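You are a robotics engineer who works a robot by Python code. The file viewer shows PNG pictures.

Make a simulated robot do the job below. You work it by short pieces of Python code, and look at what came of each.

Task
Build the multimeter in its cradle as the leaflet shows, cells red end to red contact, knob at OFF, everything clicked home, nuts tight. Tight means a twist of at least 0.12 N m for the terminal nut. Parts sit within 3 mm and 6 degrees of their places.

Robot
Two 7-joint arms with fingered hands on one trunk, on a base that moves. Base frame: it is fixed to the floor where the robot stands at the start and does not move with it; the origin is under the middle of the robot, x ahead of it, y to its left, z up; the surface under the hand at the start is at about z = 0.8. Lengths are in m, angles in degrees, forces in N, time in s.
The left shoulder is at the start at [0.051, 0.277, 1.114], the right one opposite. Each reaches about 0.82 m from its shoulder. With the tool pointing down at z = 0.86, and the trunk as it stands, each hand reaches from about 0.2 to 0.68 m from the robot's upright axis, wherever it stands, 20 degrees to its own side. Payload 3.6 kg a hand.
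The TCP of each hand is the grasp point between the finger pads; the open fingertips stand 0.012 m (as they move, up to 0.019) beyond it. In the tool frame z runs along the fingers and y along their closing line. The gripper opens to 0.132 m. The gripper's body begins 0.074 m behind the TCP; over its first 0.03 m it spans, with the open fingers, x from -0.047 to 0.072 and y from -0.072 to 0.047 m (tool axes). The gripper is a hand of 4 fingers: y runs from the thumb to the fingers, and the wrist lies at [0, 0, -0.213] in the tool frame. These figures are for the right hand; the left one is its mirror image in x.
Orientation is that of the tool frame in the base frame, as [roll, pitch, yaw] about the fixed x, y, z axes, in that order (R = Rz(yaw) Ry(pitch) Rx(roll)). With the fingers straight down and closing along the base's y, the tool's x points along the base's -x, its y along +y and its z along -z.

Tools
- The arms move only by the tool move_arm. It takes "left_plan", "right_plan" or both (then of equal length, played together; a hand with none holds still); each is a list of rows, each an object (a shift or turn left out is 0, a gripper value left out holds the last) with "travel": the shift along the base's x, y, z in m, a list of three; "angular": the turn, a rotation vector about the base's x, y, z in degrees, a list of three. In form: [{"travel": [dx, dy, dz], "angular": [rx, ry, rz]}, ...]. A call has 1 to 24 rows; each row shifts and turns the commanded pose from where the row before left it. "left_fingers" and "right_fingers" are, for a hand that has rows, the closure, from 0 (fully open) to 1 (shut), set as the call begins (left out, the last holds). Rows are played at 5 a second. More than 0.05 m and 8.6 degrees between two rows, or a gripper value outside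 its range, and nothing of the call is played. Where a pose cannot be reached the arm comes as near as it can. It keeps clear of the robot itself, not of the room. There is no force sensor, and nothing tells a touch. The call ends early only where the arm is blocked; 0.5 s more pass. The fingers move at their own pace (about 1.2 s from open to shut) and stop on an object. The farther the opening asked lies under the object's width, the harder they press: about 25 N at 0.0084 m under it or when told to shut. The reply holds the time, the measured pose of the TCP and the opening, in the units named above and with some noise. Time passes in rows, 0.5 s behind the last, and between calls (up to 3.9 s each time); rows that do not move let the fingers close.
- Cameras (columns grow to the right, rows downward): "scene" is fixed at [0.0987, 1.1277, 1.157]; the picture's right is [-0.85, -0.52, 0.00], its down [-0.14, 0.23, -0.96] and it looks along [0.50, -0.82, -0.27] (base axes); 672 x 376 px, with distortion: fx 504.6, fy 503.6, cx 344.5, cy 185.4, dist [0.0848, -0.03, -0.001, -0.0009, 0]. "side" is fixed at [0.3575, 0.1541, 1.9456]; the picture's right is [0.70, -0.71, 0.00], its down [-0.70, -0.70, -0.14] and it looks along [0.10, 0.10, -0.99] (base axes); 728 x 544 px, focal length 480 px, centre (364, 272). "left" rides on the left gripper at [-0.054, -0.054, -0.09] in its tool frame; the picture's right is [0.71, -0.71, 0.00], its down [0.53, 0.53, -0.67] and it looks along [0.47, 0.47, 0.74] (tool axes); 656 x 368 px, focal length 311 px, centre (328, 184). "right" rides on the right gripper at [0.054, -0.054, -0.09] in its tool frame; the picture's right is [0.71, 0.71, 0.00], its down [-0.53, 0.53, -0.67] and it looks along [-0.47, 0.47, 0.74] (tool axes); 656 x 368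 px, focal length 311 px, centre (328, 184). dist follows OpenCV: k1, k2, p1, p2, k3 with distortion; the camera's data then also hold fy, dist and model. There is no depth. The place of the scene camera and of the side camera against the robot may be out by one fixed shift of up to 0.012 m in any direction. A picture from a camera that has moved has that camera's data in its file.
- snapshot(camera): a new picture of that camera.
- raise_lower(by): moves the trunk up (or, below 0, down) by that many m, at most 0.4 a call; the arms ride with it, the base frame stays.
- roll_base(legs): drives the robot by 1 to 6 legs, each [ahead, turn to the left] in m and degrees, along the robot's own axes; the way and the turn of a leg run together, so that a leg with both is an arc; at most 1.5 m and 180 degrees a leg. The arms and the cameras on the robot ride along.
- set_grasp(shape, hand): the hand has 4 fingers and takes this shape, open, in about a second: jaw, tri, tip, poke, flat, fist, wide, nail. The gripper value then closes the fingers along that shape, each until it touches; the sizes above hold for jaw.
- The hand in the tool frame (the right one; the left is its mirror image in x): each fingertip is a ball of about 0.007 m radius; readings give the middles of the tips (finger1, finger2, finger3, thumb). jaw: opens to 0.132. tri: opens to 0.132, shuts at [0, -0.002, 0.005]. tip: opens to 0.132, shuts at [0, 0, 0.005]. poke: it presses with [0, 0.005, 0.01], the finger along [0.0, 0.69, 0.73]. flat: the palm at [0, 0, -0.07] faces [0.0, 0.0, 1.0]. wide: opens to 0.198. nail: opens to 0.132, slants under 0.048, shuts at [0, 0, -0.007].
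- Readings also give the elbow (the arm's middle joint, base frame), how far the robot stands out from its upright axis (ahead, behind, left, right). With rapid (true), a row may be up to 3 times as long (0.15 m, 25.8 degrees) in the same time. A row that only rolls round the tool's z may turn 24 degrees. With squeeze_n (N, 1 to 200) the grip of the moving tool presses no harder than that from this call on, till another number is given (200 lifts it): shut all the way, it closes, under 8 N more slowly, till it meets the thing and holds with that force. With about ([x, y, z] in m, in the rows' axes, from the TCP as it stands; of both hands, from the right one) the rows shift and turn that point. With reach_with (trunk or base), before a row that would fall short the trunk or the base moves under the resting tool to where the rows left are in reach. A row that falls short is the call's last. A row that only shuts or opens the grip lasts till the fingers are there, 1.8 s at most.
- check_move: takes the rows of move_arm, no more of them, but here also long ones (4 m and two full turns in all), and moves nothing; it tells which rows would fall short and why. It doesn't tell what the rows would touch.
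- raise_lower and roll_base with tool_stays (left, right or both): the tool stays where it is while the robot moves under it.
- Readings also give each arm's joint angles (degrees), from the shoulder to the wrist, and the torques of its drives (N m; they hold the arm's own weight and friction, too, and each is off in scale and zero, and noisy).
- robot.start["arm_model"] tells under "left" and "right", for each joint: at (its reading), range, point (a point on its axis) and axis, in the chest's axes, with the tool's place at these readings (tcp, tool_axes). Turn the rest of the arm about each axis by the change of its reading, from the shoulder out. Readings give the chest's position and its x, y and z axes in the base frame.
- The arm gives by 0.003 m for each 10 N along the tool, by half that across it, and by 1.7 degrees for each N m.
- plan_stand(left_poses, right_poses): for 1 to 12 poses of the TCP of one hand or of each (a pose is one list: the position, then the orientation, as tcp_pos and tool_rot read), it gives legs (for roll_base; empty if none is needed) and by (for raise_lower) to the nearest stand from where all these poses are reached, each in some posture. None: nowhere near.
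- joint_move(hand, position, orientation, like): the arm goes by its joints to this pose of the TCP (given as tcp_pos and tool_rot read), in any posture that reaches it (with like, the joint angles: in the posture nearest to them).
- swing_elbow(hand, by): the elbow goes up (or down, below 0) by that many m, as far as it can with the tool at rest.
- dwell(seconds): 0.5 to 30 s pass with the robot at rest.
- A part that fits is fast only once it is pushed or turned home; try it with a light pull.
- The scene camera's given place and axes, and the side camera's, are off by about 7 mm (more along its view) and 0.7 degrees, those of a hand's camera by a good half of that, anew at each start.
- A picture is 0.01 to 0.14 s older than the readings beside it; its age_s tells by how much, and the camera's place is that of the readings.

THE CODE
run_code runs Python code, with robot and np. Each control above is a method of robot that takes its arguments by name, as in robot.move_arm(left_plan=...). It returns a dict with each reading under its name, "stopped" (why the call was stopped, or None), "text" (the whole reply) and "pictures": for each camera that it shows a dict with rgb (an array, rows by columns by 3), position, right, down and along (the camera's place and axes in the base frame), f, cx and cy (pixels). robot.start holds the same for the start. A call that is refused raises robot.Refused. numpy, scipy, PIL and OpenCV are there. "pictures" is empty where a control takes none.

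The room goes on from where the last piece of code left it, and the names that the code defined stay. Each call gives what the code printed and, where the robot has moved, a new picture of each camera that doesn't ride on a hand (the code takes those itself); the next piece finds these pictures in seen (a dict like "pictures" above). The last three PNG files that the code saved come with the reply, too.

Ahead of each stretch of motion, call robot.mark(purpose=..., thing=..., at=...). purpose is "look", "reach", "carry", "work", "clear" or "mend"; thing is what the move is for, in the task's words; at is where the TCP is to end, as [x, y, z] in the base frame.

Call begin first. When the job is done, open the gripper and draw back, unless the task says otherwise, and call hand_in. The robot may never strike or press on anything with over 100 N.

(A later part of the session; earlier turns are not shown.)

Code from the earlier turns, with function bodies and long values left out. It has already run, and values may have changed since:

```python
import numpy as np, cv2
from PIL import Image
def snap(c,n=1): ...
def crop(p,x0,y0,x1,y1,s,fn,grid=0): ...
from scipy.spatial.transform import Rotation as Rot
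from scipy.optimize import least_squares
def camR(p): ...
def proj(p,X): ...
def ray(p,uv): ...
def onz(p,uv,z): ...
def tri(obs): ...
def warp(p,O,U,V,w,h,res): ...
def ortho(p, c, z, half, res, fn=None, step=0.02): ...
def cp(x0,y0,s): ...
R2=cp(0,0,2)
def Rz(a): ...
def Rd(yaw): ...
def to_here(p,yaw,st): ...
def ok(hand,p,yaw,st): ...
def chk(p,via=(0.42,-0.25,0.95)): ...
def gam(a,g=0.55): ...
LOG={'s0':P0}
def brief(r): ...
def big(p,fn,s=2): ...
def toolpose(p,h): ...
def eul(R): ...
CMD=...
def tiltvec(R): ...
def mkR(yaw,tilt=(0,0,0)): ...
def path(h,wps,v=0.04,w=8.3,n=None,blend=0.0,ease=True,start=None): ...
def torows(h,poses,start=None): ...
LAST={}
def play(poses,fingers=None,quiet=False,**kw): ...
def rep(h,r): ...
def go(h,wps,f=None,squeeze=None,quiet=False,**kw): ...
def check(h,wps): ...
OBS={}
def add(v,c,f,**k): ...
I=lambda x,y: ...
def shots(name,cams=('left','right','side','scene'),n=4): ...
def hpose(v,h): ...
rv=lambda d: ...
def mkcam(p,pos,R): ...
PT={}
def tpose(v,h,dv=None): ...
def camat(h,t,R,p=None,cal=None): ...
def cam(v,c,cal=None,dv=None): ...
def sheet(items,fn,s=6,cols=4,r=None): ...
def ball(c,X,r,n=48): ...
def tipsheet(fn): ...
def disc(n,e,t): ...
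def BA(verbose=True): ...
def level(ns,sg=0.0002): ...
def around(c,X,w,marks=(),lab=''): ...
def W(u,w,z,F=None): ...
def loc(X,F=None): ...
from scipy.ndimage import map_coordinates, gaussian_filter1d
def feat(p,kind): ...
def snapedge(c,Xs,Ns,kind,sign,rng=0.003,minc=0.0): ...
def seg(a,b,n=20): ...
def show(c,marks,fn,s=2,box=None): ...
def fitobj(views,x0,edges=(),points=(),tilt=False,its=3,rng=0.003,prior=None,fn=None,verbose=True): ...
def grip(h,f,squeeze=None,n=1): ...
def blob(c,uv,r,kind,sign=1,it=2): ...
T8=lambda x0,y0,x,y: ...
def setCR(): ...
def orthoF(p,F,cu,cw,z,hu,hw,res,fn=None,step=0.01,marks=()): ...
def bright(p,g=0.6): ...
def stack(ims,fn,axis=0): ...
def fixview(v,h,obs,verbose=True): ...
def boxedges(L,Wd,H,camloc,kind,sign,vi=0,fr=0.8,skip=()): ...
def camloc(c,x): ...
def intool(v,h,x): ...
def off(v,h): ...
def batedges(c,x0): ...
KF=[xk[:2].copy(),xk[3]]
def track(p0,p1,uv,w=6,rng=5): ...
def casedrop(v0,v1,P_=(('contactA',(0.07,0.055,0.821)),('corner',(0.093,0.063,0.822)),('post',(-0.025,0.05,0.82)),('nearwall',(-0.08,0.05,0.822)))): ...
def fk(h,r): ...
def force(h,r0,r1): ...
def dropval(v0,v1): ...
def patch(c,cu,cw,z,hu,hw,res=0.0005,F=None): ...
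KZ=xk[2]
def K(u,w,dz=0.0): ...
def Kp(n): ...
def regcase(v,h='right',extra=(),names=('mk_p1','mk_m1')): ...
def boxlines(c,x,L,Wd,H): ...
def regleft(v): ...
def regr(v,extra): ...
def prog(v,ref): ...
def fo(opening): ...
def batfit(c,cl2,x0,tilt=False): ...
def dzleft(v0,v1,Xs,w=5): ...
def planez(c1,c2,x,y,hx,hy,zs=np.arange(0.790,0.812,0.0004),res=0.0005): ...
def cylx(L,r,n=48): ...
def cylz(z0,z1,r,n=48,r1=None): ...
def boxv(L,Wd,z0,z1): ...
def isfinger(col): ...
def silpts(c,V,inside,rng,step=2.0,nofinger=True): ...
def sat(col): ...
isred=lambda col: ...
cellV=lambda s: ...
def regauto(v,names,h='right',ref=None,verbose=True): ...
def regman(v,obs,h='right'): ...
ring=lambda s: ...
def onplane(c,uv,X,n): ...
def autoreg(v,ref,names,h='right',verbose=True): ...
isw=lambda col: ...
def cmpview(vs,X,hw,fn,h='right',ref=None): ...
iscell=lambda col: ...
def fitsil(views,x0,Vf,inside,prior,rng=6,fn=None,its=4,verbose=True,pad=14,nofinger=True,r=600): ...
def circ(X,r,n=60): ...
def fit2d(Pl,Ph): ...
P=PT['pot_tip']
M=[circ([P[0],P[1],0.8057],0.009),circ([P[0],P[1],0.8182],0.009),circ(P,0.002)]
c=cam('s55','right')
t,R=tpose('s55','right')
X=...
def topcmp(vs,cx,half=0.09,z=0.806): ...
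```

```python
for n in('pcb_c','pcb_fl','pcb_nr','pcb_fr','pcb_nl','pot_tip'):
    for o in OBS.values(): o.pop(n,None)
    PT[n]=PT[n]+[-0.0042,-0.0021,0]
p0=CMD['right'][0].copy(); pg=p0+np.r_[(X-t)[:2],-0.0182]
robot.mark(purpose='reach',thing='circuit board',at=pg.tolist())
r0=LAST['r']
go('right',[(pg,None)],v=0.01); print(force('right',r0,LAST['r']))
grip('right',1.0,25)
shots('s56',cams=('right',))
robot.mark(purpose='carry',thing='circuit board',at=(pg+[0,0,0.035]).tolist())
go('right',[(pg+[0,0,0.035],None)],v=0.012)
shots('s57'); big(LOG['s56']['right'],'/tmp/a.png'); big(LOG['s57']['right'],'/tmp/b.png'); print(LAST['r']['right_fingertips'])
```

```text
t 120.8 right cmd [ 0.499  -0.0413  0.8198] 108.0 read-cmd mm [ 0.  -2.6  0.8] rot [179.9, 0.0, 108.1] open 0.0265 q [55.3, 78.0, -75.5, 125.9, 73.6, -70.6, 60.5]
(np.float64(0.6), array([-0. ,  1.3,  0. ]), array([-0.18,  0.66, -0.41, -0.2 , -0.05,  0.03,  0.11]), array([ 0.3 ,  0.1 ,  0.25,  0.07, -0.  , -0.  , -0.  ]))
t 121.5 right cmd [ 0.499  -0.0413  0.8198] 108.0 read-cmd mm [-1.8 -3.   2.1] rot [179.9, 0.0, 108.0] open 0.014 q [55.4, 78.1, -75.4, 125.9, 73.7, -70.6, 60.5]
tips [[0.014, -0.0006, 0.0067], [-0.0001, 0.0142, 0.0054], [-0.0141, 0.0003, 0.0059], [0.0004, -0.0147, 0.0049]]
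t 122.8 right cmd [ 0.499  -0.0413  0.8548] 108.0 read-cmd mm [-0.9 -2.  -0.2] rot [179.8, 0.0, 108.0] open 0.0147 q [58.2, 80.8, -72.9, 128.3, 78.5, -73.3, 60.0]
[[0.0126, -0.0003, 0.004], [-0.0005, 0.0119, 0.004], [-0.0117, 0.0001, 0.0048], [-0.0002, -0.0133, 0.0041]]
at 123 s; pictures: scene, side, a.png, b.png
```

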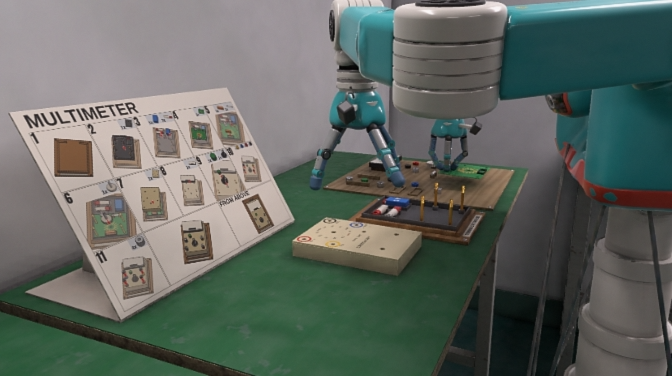

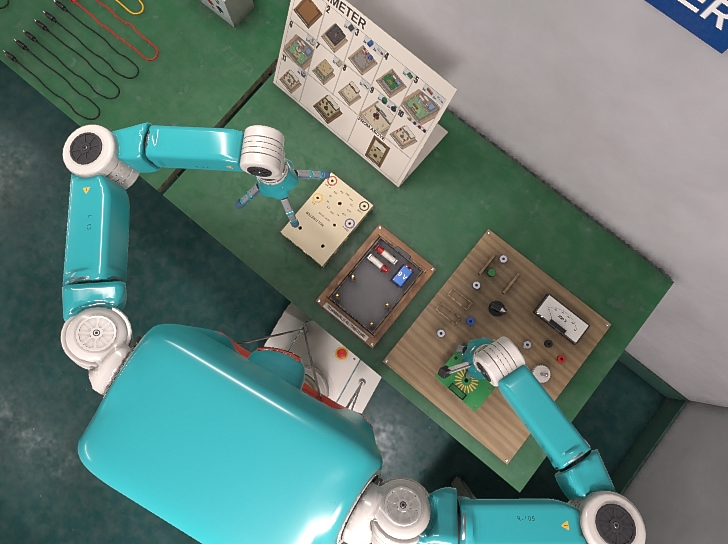

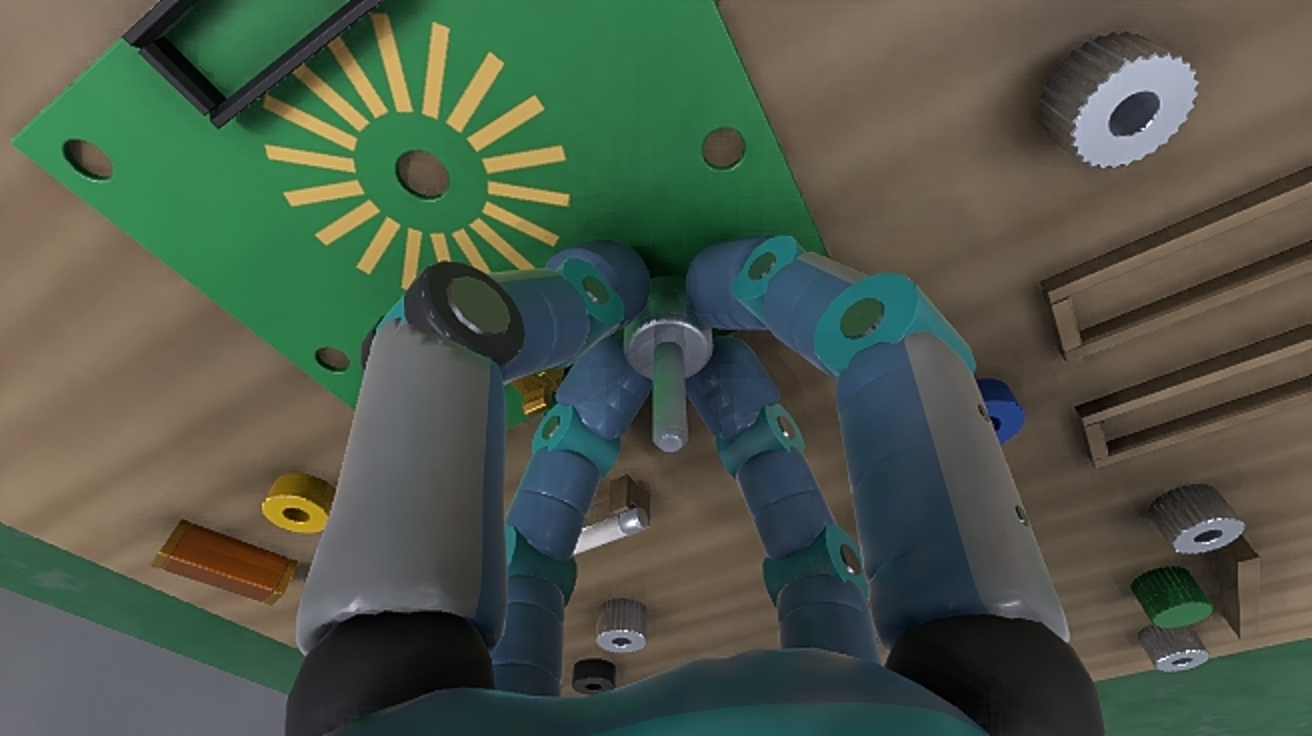

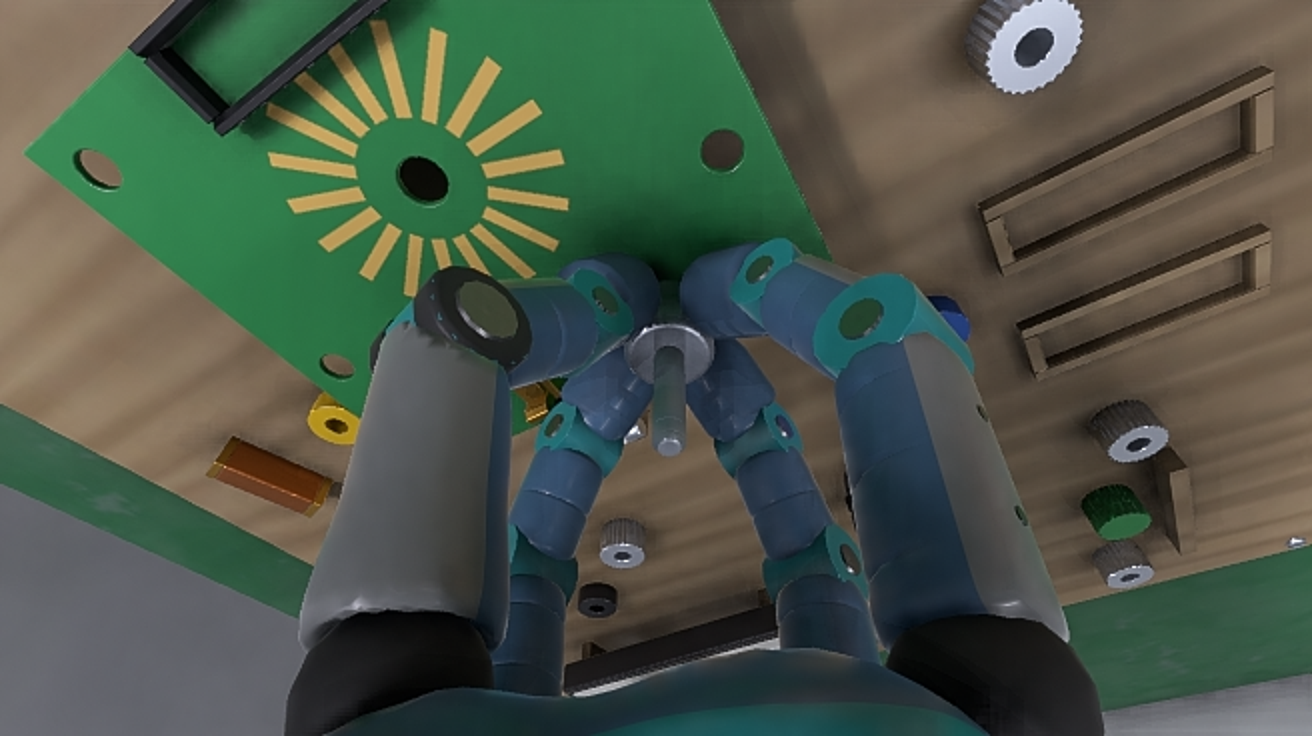

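```python
def owncam(v,h): return camat(h,np.zeros(3),np.eye(3),p=LOG[v][h])
def edgecirc(c,X,Rm,r0,rng=2.5,fit_r=True):
    """refine centre of a circle (in plane with axes Rm[:,0],Rm[:,1]) by edges; returns pixel of centre"""
    a=c['rgb'].astype(float); X=np.array(X,float); r=r0
    for it in range(3):
        t=np.linspace(0,2*np.pi,48,endpoint=False); D=np.c_[np.cos(t),np.sin(t)]@Rm[:,:2].T
        pxm=np.linalg.norm(proj(c,X+D*r)-proj(c,X),axis=1).mean()/r
        o=np.linspace(-rng,rng,41)/pxm
        G=proj(c,X+D[:,None]*(r+o)[None,:,None])
        col=np.stack([map_coordinates(a[...,i],[G[...,1],G[...,0]],order=1,mode='nearest') for i in range(3)],-1)
        g=np.linalg.norm(gaussian_filter1d(col,3,axis=1,order=1,mode='nearest'),axis=-1); j=g.argmax(1); ok=(j>1)&(j<39)
        A=np.c_[np.cos(t),np.sin(t),np.ones(48)][ok]; b=o[j][ok]
        s=least_squares(lambda y:(A@y-b)*pxm,np.zeros(3),loss='soft_l1',f_scale=0.3,x_scale=1e-3).x
        X=X+Rm[:,:2]@s[:2]; r=r+s[2]
    return X,r
def pnp(c,model,obs,t0,R0,prior=(5,5,3,5,5,5),sig=0.3):
    Xm=np.array([model[n] for n in obs]); U=np.array([obs[n] for n in obs])
    f=lambda d:np.r_[((proj(c,t0+d[:3]*1e-3+Xm@(rv(d[3:])@R0).T)-U)/sig).ravel(),d/prior]
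    s=least_squares(f,np.zeros(6),loss='soft_l1',f_scale=2); sd=np.sqrt(np.diag(np.linalg.pinv(s.jac.T@s.jac)))
    print('pnp d',np.round(s.x,2),'sd',np.round(sd,2),'res',np.round(s.fun[:-6]*sig,1))
    return t0+s.x[:3]*1e-3, rv(s.x[3:])@R0
BM={'fl':[-.025,.05,0],'nr':[-.08,-.05,0],'fr':[-.025,-.05,0],'nl':[-.08,.05,0],'c':[-.048,0,0],'pot':[.001,.024,.0375]}
def greenhole(c,uv,r):
    a=c['rgb'].astype(float); F=-(a[...,1]-a[...,0])/(a[...,1]+a[...,0]+10)
    x0,y0=int(round(uv[0])),int(round(uv[1])); yy,xx=np.mgrid[y0-r:y0+r+1,x0-r:x0+r+1]; m=((xx-uv[0])**2+(yy-uv[1])**2<=r*r)&(F[yy,xx]>-0.2)
    return np.array([xx[m].mean(),yy[m].mean()])
def RPY(R): return np.round(Rot.from_matrix(R).as_euler('xyz',degrees=True),2)
from scipy.spatial.transform import Rotation as Rot
res={}
for v,obs in (('s56',{'fl':(723,148),'nr':(88,160),'fr':(332,358),'c':(422,174),'pot':(670,441)}),('s57',{'fl':(722,150),'nr':(97,168),'fr':(337,365),'c':(423,179),'pot':(669,445)})):
    c=cam(v,'right'); t,R=tpose(v,'right'); R0=Rz(3.05); t0=t+[0,0,-0.014]-R0@[.001,.024,0]
    o={n:R2(*u) for n,u in obs.items()}
    tb,Rb=pnp(c,BM,o,t0,R0); print(v,tb,RPY(Rb),'pot base in tool',R.T@(tb+Rb@[.001,.024,0]-t))
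    res[v]=(R.T@(tb-t),R.T@Rb)
sheet([around(c,tb+Rb@BM[n],22,[tb+circ(BM[n],{'c':.0046,'pot':.002}.get(n,.0037))@Rb.T],n) for n in obs],'/tmp/a.png',r=360,cols=5)
```

```text
pnp d [-0.81  0.27 -1.53  0.29  0.17  0.09] sd [0.08 0.13 0.27 0.16 0.27 0.1 ] res [ 0.1  0.1 -0.1 -0.3  0.5  0.2 -0.2  0.3 -0.1 -0.2]
s56 [ 0.4972 -0.0674  0.8062] [0.3  0.15 3.14] pot base in tool [ 0.0005 -0.0007  0.0154]
pnp d [-0.1   0.6  -0.12  0.55 -1.4   1.  ] sd [0.09 0.13 0.26 0.15 0.24 0.09] res [ 0.3  0.   0.  -0.1  0.1  0.  -0.3  0.3 -0.1 -0.2]
s57 [ 0.4977 -0.067   0.8406] [ 0.47 -1.43  4.05] pot base in tool [ 0.0007 -0.0003  0.0139]
at 123 s; pictures: a.png
```

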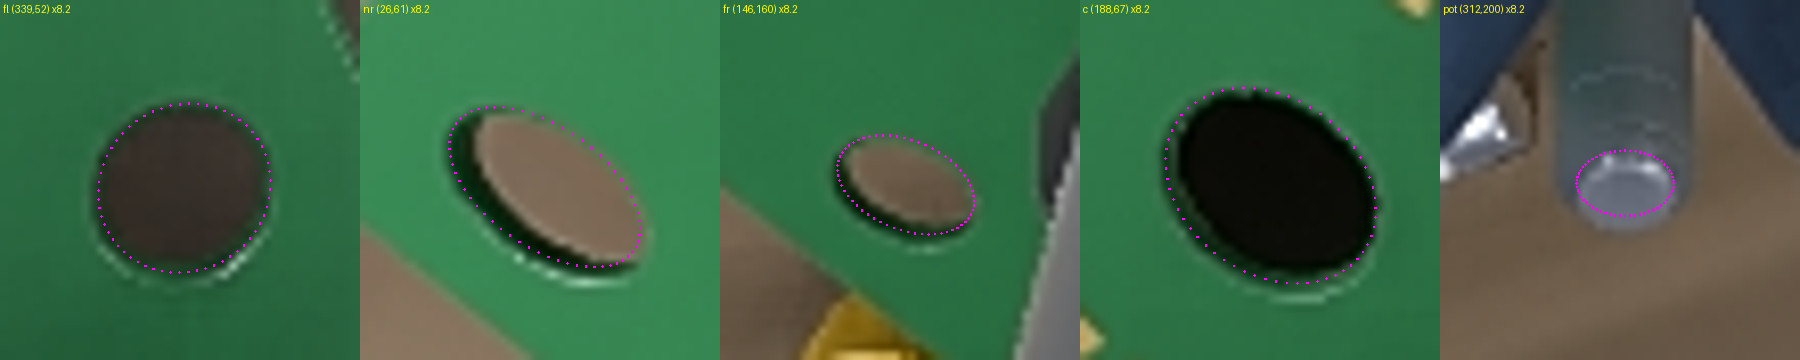

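```python
def split(R,yawref):
    tl=tiltvec(R); R2_=rv(-np.r_[tl[:2],0])@R; y=np.degrees(np.arctan2(R2_[1,0],R2_[0,0])); y=yawref+(y-yawref+180)%360-180
    return y,tuple(tl[:2])
def toolfor(tb,Rb,ih,yawref):
    R=Rb@ih[1].T; t=tb-R@ih[0]; y,tl=split(R,yawref); return t,y,tl
IH=res['s57']
t1,y1,tl1=toolfor(K(0,0,0.878-KZ),Rz(KF[1]),IH,108); print(t1,y1,tl1)
p1=t1-np.array([0.0,-0.002,0.0008]); p0=CMD['right'][0].copy()
robot.mark(purpose='carry',thing='circuit board',at=p1.tolist())
go('right',[(np.r_[p0[0]-0.005,p0[1]+0.02,0.900],108.5,tl1),(p1+[0,-0.02,0.008],y1,tl1),(p1,y1,tl1)],v=0.035,blend=0.025)
shots('s58'); big(LOG['s58']['right'],'/tmp/a.png'); big(LOG['s58']['left'],'/tmp/b.png'); print(LAST['r']['right_fingertips'])
```

```text
[0.461  0.2519 0.8919] 110.07617666741402 (np.float64(-0.6376855784744765), np.float64(1.2920072641428173))
t 125.7 right cmd [0.461  0.2539 0.8911] 110.1 read-cmd mm [ 0.3  0.4 -0.1] rot [-178.5, 0.2, 110.1] open 0.0153 q [80.3, 27.9, -74.6, 100.9, 83.2, -88.1, 84.0]
[[0.0126, -0.0003, 0.004], [-0.0005, 0.0119, 0.004], [-0.0117, 0.0001, 0.0048], [-0.0005, -0.012, 0.0044]]
at 126 s; pictures: scene, side, a.png, b.png
```

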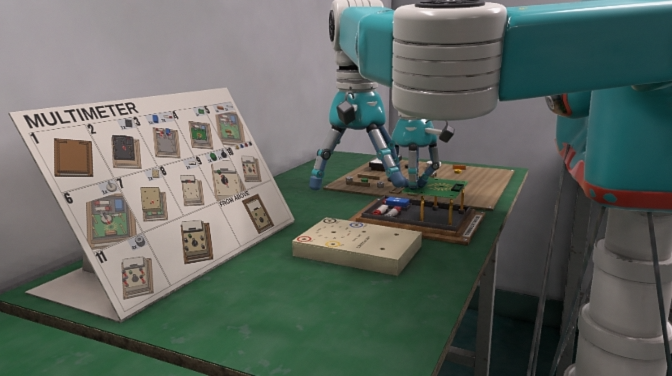

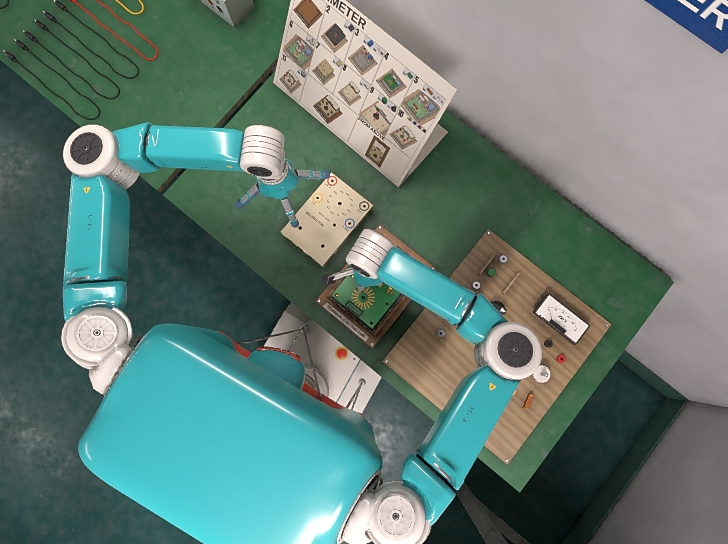

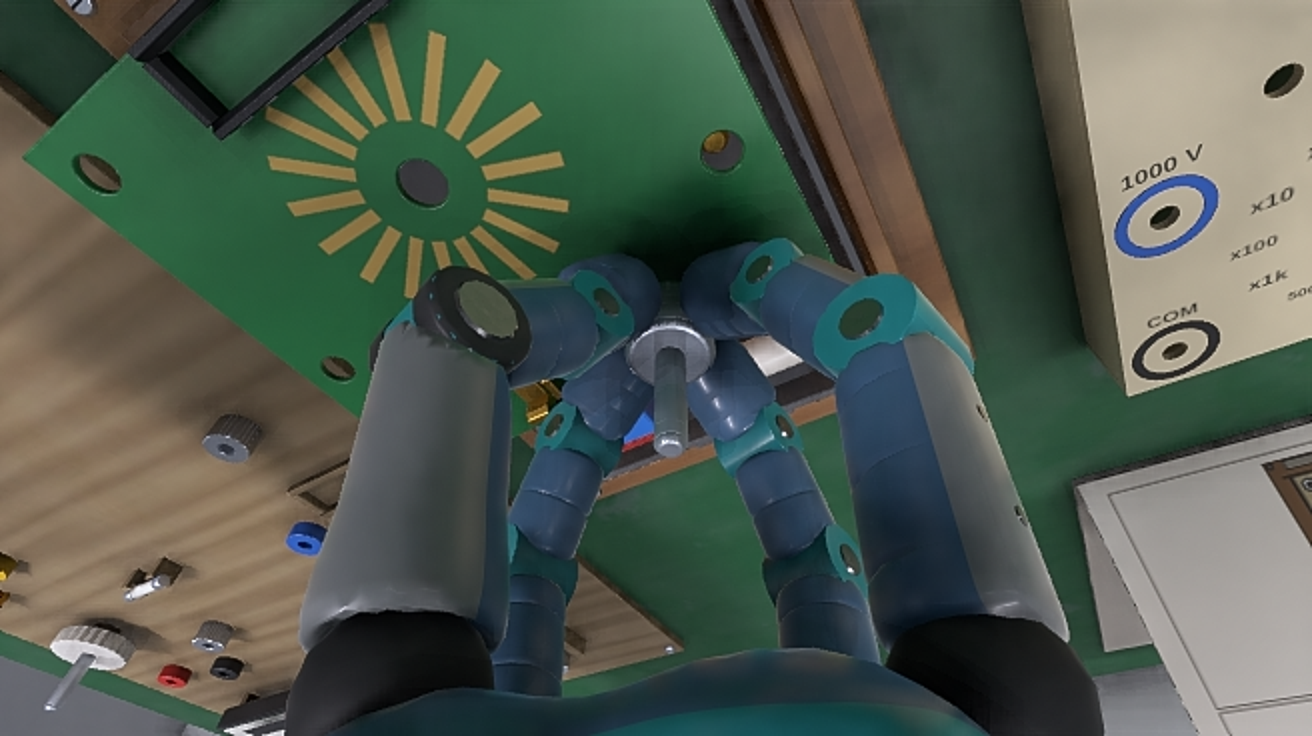

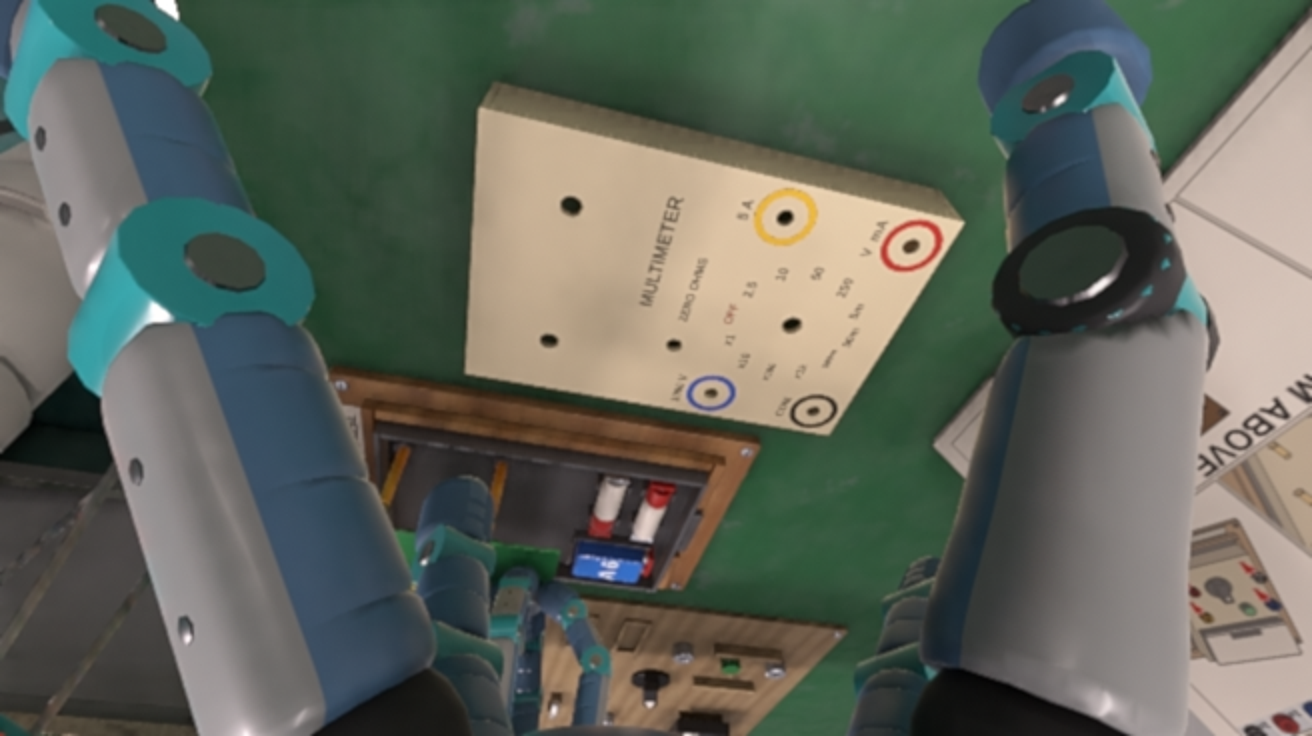

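```python
PT['nutA'][2]
regman('s58',{'blue':(1165,217),'blk':(1176,351),'rot':(1284,80),'nutA':(230,447),'colB':(305,545),'nutD':(210,644),'colK':(226,673),'colR':(173,680),'rot_tip':(51,707),'tray_fl':(669,650),'post_fl':(716,142)})
c=cam('s58','right'); t,R=tpose('s58','right'); print(off('s58','right'))
obs={'fl':(722,151),'nr':(96.5,173),'fr':(337,368.5),'c':(422.5,182.5),'pot':(669,445)}
tb,Rb=pnp(c,BM,{n:R2(*u) for n,u in obs.items()},t+R@IH[0],R@IH[1]); print(tb,RPY(Rb))
for n in('fl','fr','nl','nr'): print(n,np.round(loc(tb+Rb@BM[n],KF)*1e3,1))
posts={n:K(BM[n][0],BM[n][1],0.0468) for n in('fl','fr','nl','nr')}
sheet([around(c,tb+Rb@BM[n],22,[tb+circ(BM[n],{'c':.0046,'pot':.002}.get(n,.0038))@Rb.T]+([circ(posts[n],0.002)] if n in posts else []),n) for n in obs],'/tmp/a.png',r=360,cols=5)
```

```text
view s58 right [-0.49 -0.84  0.21  0.04 -0.02  0.03] res [-0.5  0.4 -1.2 -0.1 48.5 59.7 -0.3  0.1  1.2 -0.8 -0.7  0.8  0.2 -0.6  0.2  0.3  0.4  1.2  0.2 -0.9 -0.2 -1.6]
[-0.0007 -0.0009  0.0003]
pnp d [ 0.35 -0.16  0.23 -0.41 -0.16  0.23] sd [0.09 0.13 0.26 0.14 0.25 0.09] res [-0.3  0.1  0.1 -0.2  0.1  0.  -0.3 -0.   0.4  0.1]
[0.4613 0.2293 0.8778] [-0.43 -0.11  6.36]
fl [-25.4  50.9 877.4]
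fr [-25.1 -49.1 878.1]
nl [-80.4  50.7 877.3]
nr [-80.1 -49.3 878. ]
at 126 s; pictures: a.png
```

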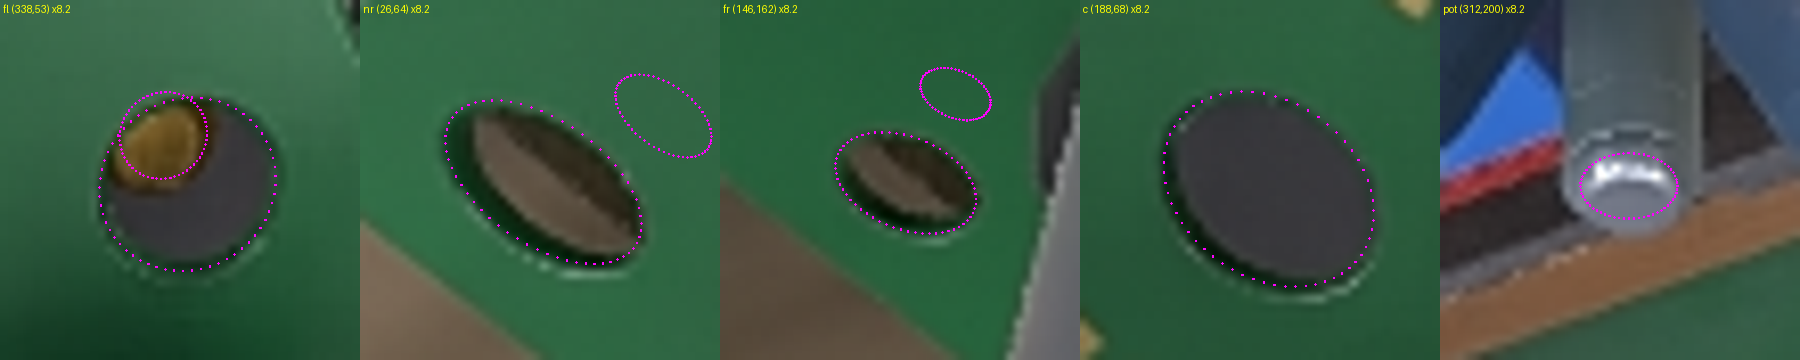

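```python
IH=(R.T@(tb-t),R.T@Rb)
def aim(v,h,tb,Rb,ih):
    """command (pos,yaw,tilt) that brings the held thing to tb,Rb, using the offset measured in view v"""
    t,R=tpose(v,h); pc,Rc,yc=LOG[v]['cmd'][h]; Rt=Rb@ih[1].T; tt=tb-Rt@ih[0]
    Rn=Rt@R.T@Rc; y,tl=split(Rn,yc); return (pc+tt-t,y,tl)
a=aim('s58','right',K(0,0,0.8745-KZ),Rz(KF[1]),IH); b=aim('s58','right',K(0,0,0.8645-KZ),Rz(KF[1]),IH); print(a,b)
robot.mark(purpose='carry',thing='circuit board',at=b[0].tolist())
r0=LAST['r']
go('right',[a,b],v=0.005); print(force('right',r0,LAST['r']))
shots('s59'); big(LOG['s59']['right'],'/tmp/a.png')
```

```text
(array([0.4615, 0.2528, 0.888 ]), np.float64(109.87362912874698), (np.float64(-0.2181384281491763), np.float64(1.4462085784020586))) (array([0.4615, 0.2528, 0.878 ]), np.float64(109.87362912874698), (np.float64(-0.2181384281491763), np.float64(1.4462085784020586)))
t 127.0 right cmd [0.4615 0.2528 0.878 ] 109.9 read-cmd mm [-0.3 -1.2 -1. ] rot [-178.5, -0.3, 110.0] open 0.0153 q [78.7, 28.0, -75.4, 100.9, 81.7, -86.7, 83.6]
(np.float64(0.6), array([ 0.4, -0.9,  1. ]), array([-0.19, -0.65, -0.13, -0.06,  0.03, -0.03,  0.03]), array([ 0.35,  0.04,  0.31,  0.05,  0.01,  0.  , -0.  ]))
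at 127 s; pictures: scene, side, a.png
```

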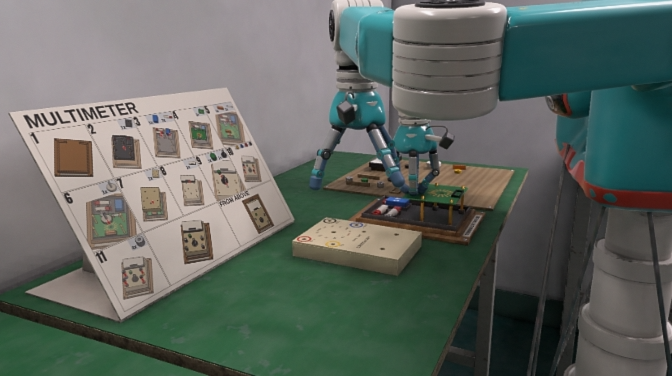

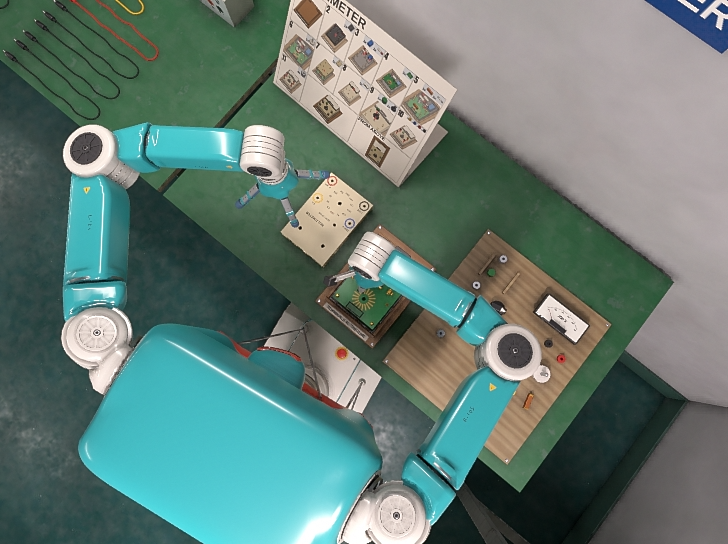

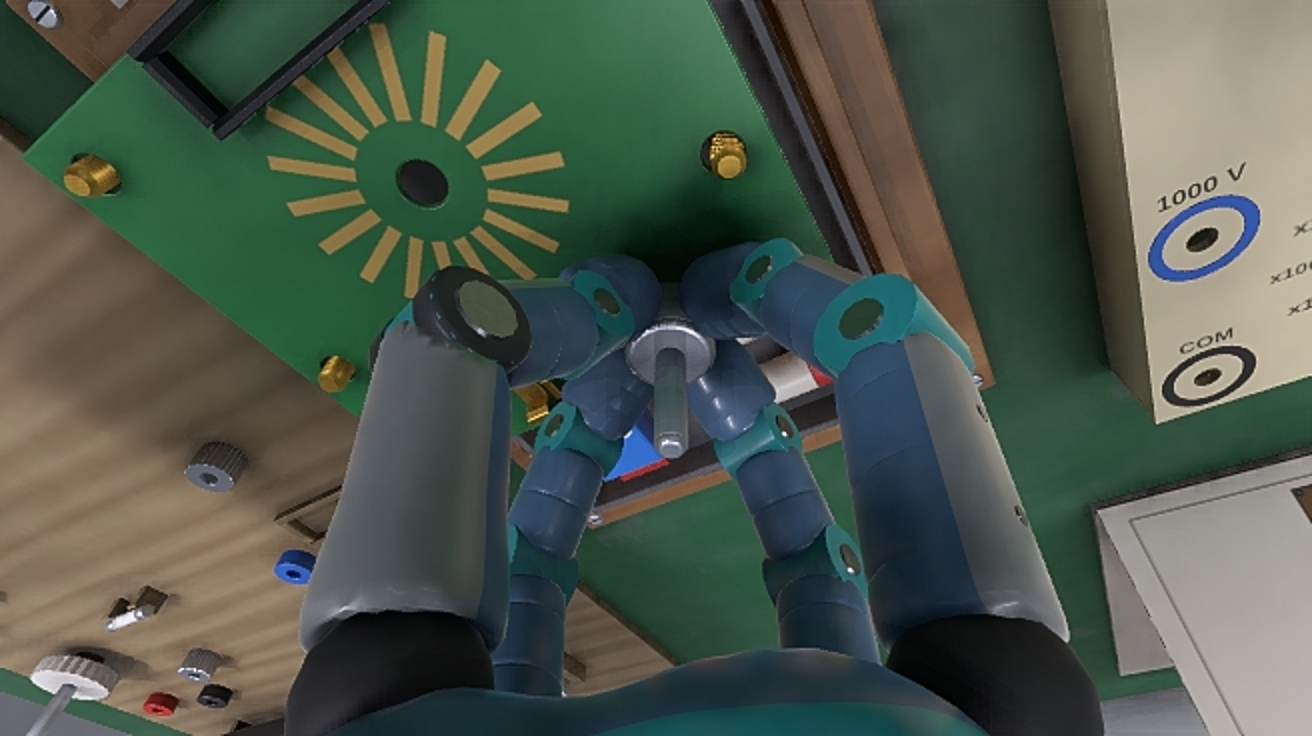

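```python
b=aim('s58','right',K(0,0,0.8205-KZ),Rz(KF[1]),IH)
robot.mark(purpose='carry',thing='circuit board',at=b[0].tolist())
r0=LAST['r']
go('right',[b],v=0.01); print(force('right',r0,LAST['r']))
shots('s60'); big(LOG['s60']['right'],'/tmp/a.png')
```

```text
t 128.7 right cmd [0.4615 0.2528 0.834 ] 109.9 read-cmd mm [ 1.1 -1.8 -0.7] rot [-178.5, -0.3, 110.0] open 0.0154 q [74.9, 26.3, -78.4, 98.0, 77.3, -83.5, 82.1]
(np.float64(1.3), array([-0.6, -0.5,  1.9]), array([-0.37,  0.03, -0.48, -0.28, -0.14,  0.13, -0.05]), array([ 0.35,  0.03,  0.31,  0.07,  0.01,  0.  , -0.  ]))
at 129 s; pictures: scene, side, a.png
```

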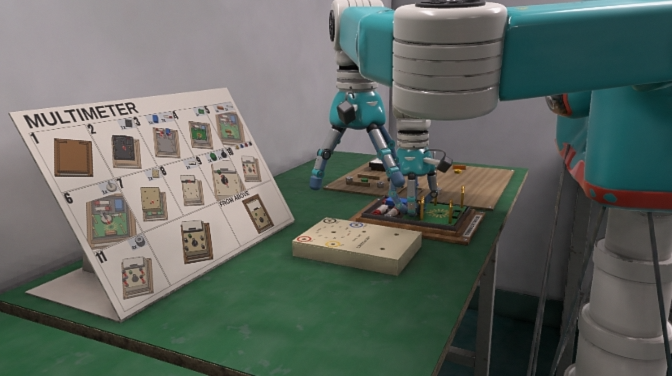

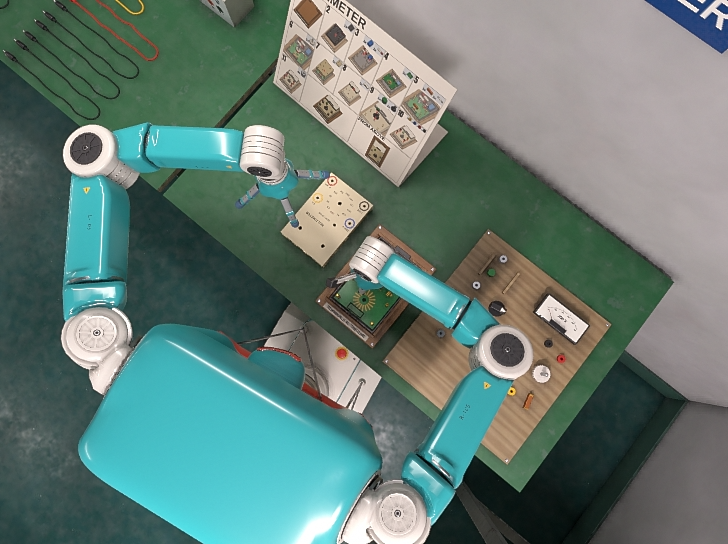

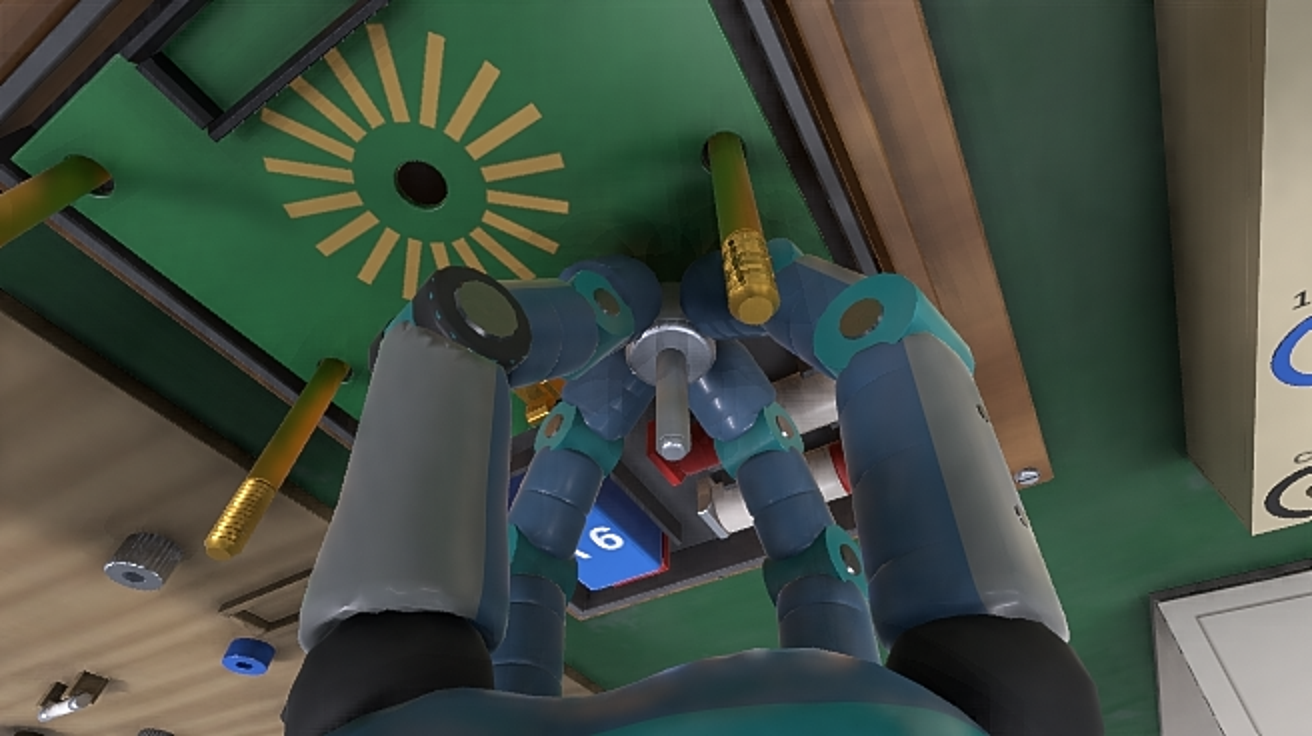

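```python
regman('s60',{'post_fl':(756,309),'post_fr':(216,551),'nutA':(131,574),'colB':(246,663),'cr_fl':(1028,477)})
c=cam('s60','right'); t,R=tpose('s60','right'); print(off('s60','right'))
# track board features between views by warping on the board plane
BF_pts=[[-.048,0,0]]+[[-.048+.0275*np.cos(a),.0275*np.sin(a),0] for a in np.radians([90,140,230,270])]
def boardfit(v,ref,tb_ref,Rb_ref,t0,R0,pts,h='right',hw=0.008):
    cr=cam(ref,h); c=cam(v,h); tb,Rb=t0,R0
    for it in range(2):
        obs={};mod={}
        for i,Xl in enumerate(pts):
            Xl=np.array(Xl,float); res=0.0001; m=0.003
            a=warp(cr,tb_ref+Rb_ref@(Xl+[hw,hw,0]),-Rb_ref[:,1],-Rb_ref[:,0],int(2*hw/res)+1,int(2*hw/res)+1,res).astype(np.float32).mean(2)
            b=warp(c,tb+Rb@(Xl+[hw+m,hw+m,0]),-Rb[:,1],-Rb[:,0],int(round(2*(hw+m)/res))+1,int(round(2*(hw+m)/res))+1,res).astype(np.float32).mean(2)
            _,sc,_,l=cv2.minMaxLoc(cv2.matchTemplate(b,a,cv2.TM_CCOEFF_NORMED))
            if sc>0.7: mod[i]=Xl; obs[i]=proj(c,tb+Rb@(Xl+[m-l[1]*res,m-l[0]*res,0]))
        tb,Rb=pnp(c,mod,obs,tb,Rb)
    return tb,Rb
tb58,Rb58=tb,Rb
obs={'c':(421,184),'pot':(672,447),'fl':(724,152),'nr':(90,176)}
tb,Rb=pnp(c,BM,{n:R2(*u) for n,u in obs.items()},t+R@IH[0],R@IH[1]); print(loc(tb,KF),RPY(Rb))
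p0=CMD['right'][0].copy(); r0=LAST['r']
robot.mark(purpose='work',thing='circuit board',at=(p0+[0,0,-0.003]).tolist())
tl=split(CMD['right'][1],110)[1]
go('right',[(p0+[0,0,-0.003],None,tl)],v=0.004); print(force('right',r0,LAST['r']))
shots('s61',cams=('right',)); big(LOG['s61']['right'],'/tmp/a.png')
```

```text
view s60 right [-0.44 -0.07 -0.36 -0.05 -0.06  0.08] res [-0.1 -0.8  0.   0.7  1.8  0.1 -0.6 -0.  -0.2  0.3]
[ 0.0007 -0.0018 -0.0009]
pnp d [-0.38  0.41 -3.29  1.93  5.54  0.03] sd [0.25 0.25 1.49 1.07 2.04 0.14] res [-0.1 -0.1  0.4  0.2 -0.4  0.1  0.1 -0.1]
[ 0.001  -0.0006  0.816 ] [2.47 5.34 6.57]
t 129.4 right cmd [0.4615 0.2528 0.831 ] 109.9 read-cmd mm [ 0.7 -0.6  1.5] rot [-178.5, -0.3, 110.0] open 0.0155 q [74.8, 26.1, -78.5, 97.8, 77.2, -83.4, 82.1]
(np.float64(4.7), array([ 2. , -1.9,  5.1]), array([-1.41, -1.81, -1.71,  0.41,  0.03,  0.32, -0.03]), array([ 0.35,  0.03,  0.31,  0.07,  0.01,  0.  , -0.  ]))
at 129 s; pictures: scene, side, a.png
```

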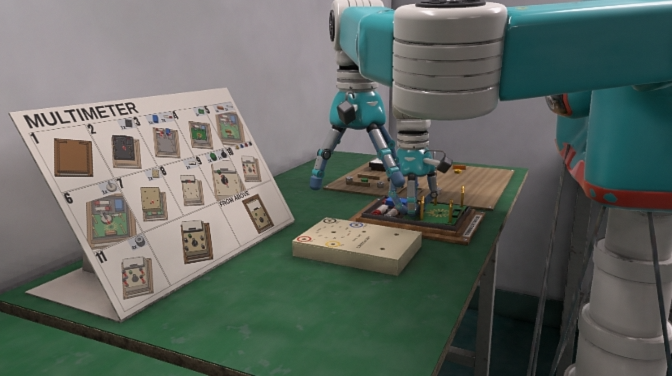

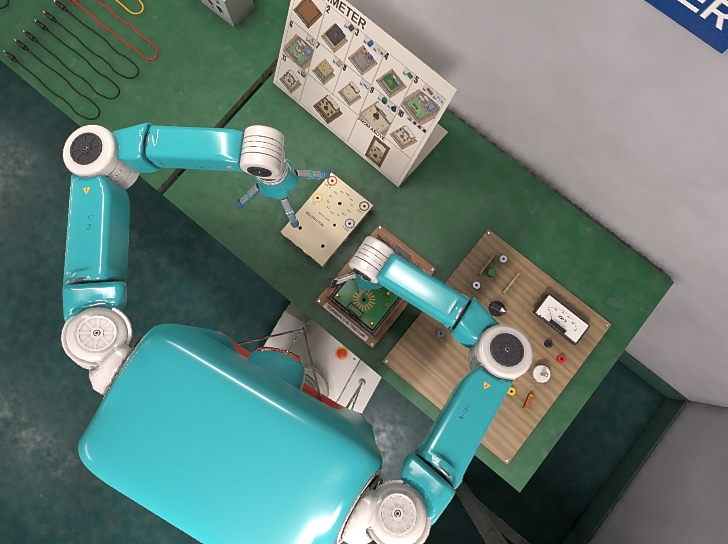

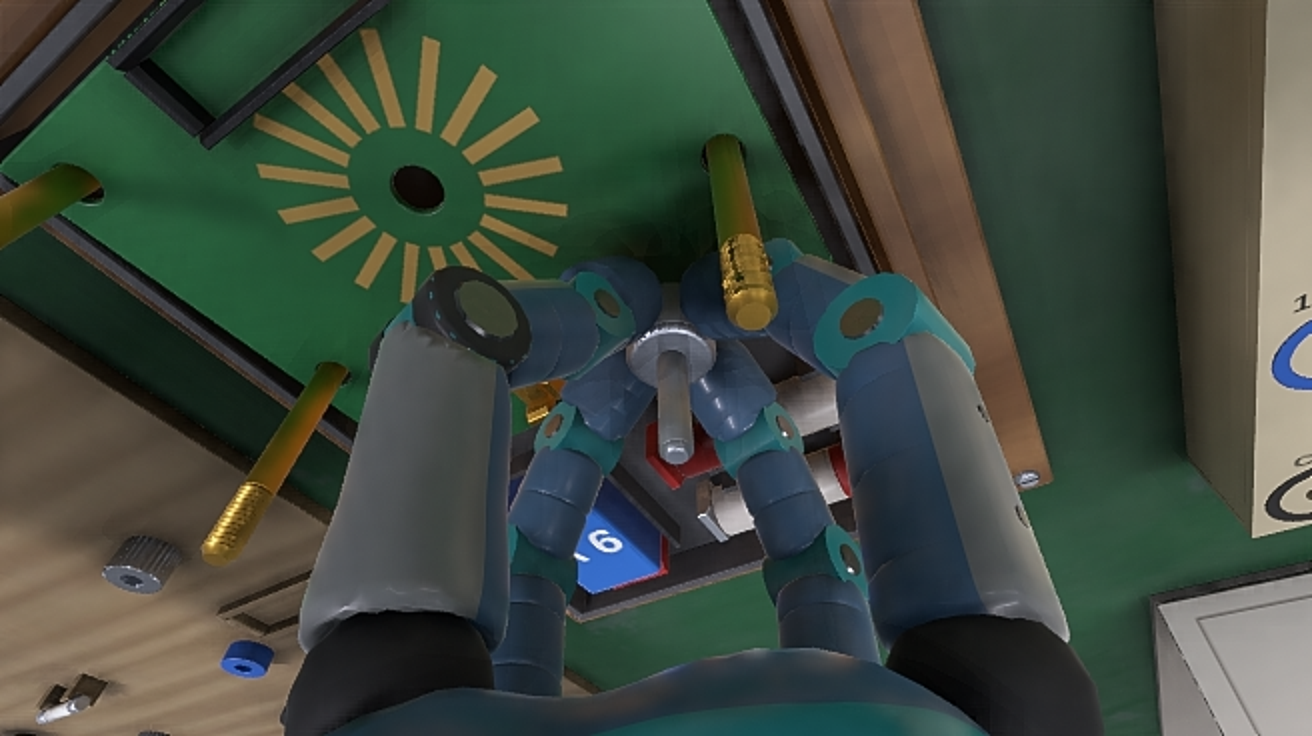

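```python
p1=CMD['right'][0].copy()
robot.mark(purpose='clear',thing='circuit board',at=(p1+[0,0,0.05]).tolist())
poses=[(p1+[0,0,0.002],CMD['right'][1],CMD['right'][2])]*2
poses+=path('right',[(p1+[0,0,0.058],110,(0,0))],v=0.02,start=list(poses[-1]))
play({'right':poses},{'right':fo(0.026)})
shots('s62'); big(LOG['s62']['right'],'/tmp/a.png')
```

```text
t 131.8 right cmd [0.4615 0.2528 0.889 ] 110.0 read-cmd mm [-2.1 -2.1 -1.2] rot [-179.8, 0.3, 110.0] open 0.0268 q [79.4, 28.2, -74.4, 102.6, 81.2, -88.4, 85.2]
at 132 s; pictures: scene, side, a.png
```

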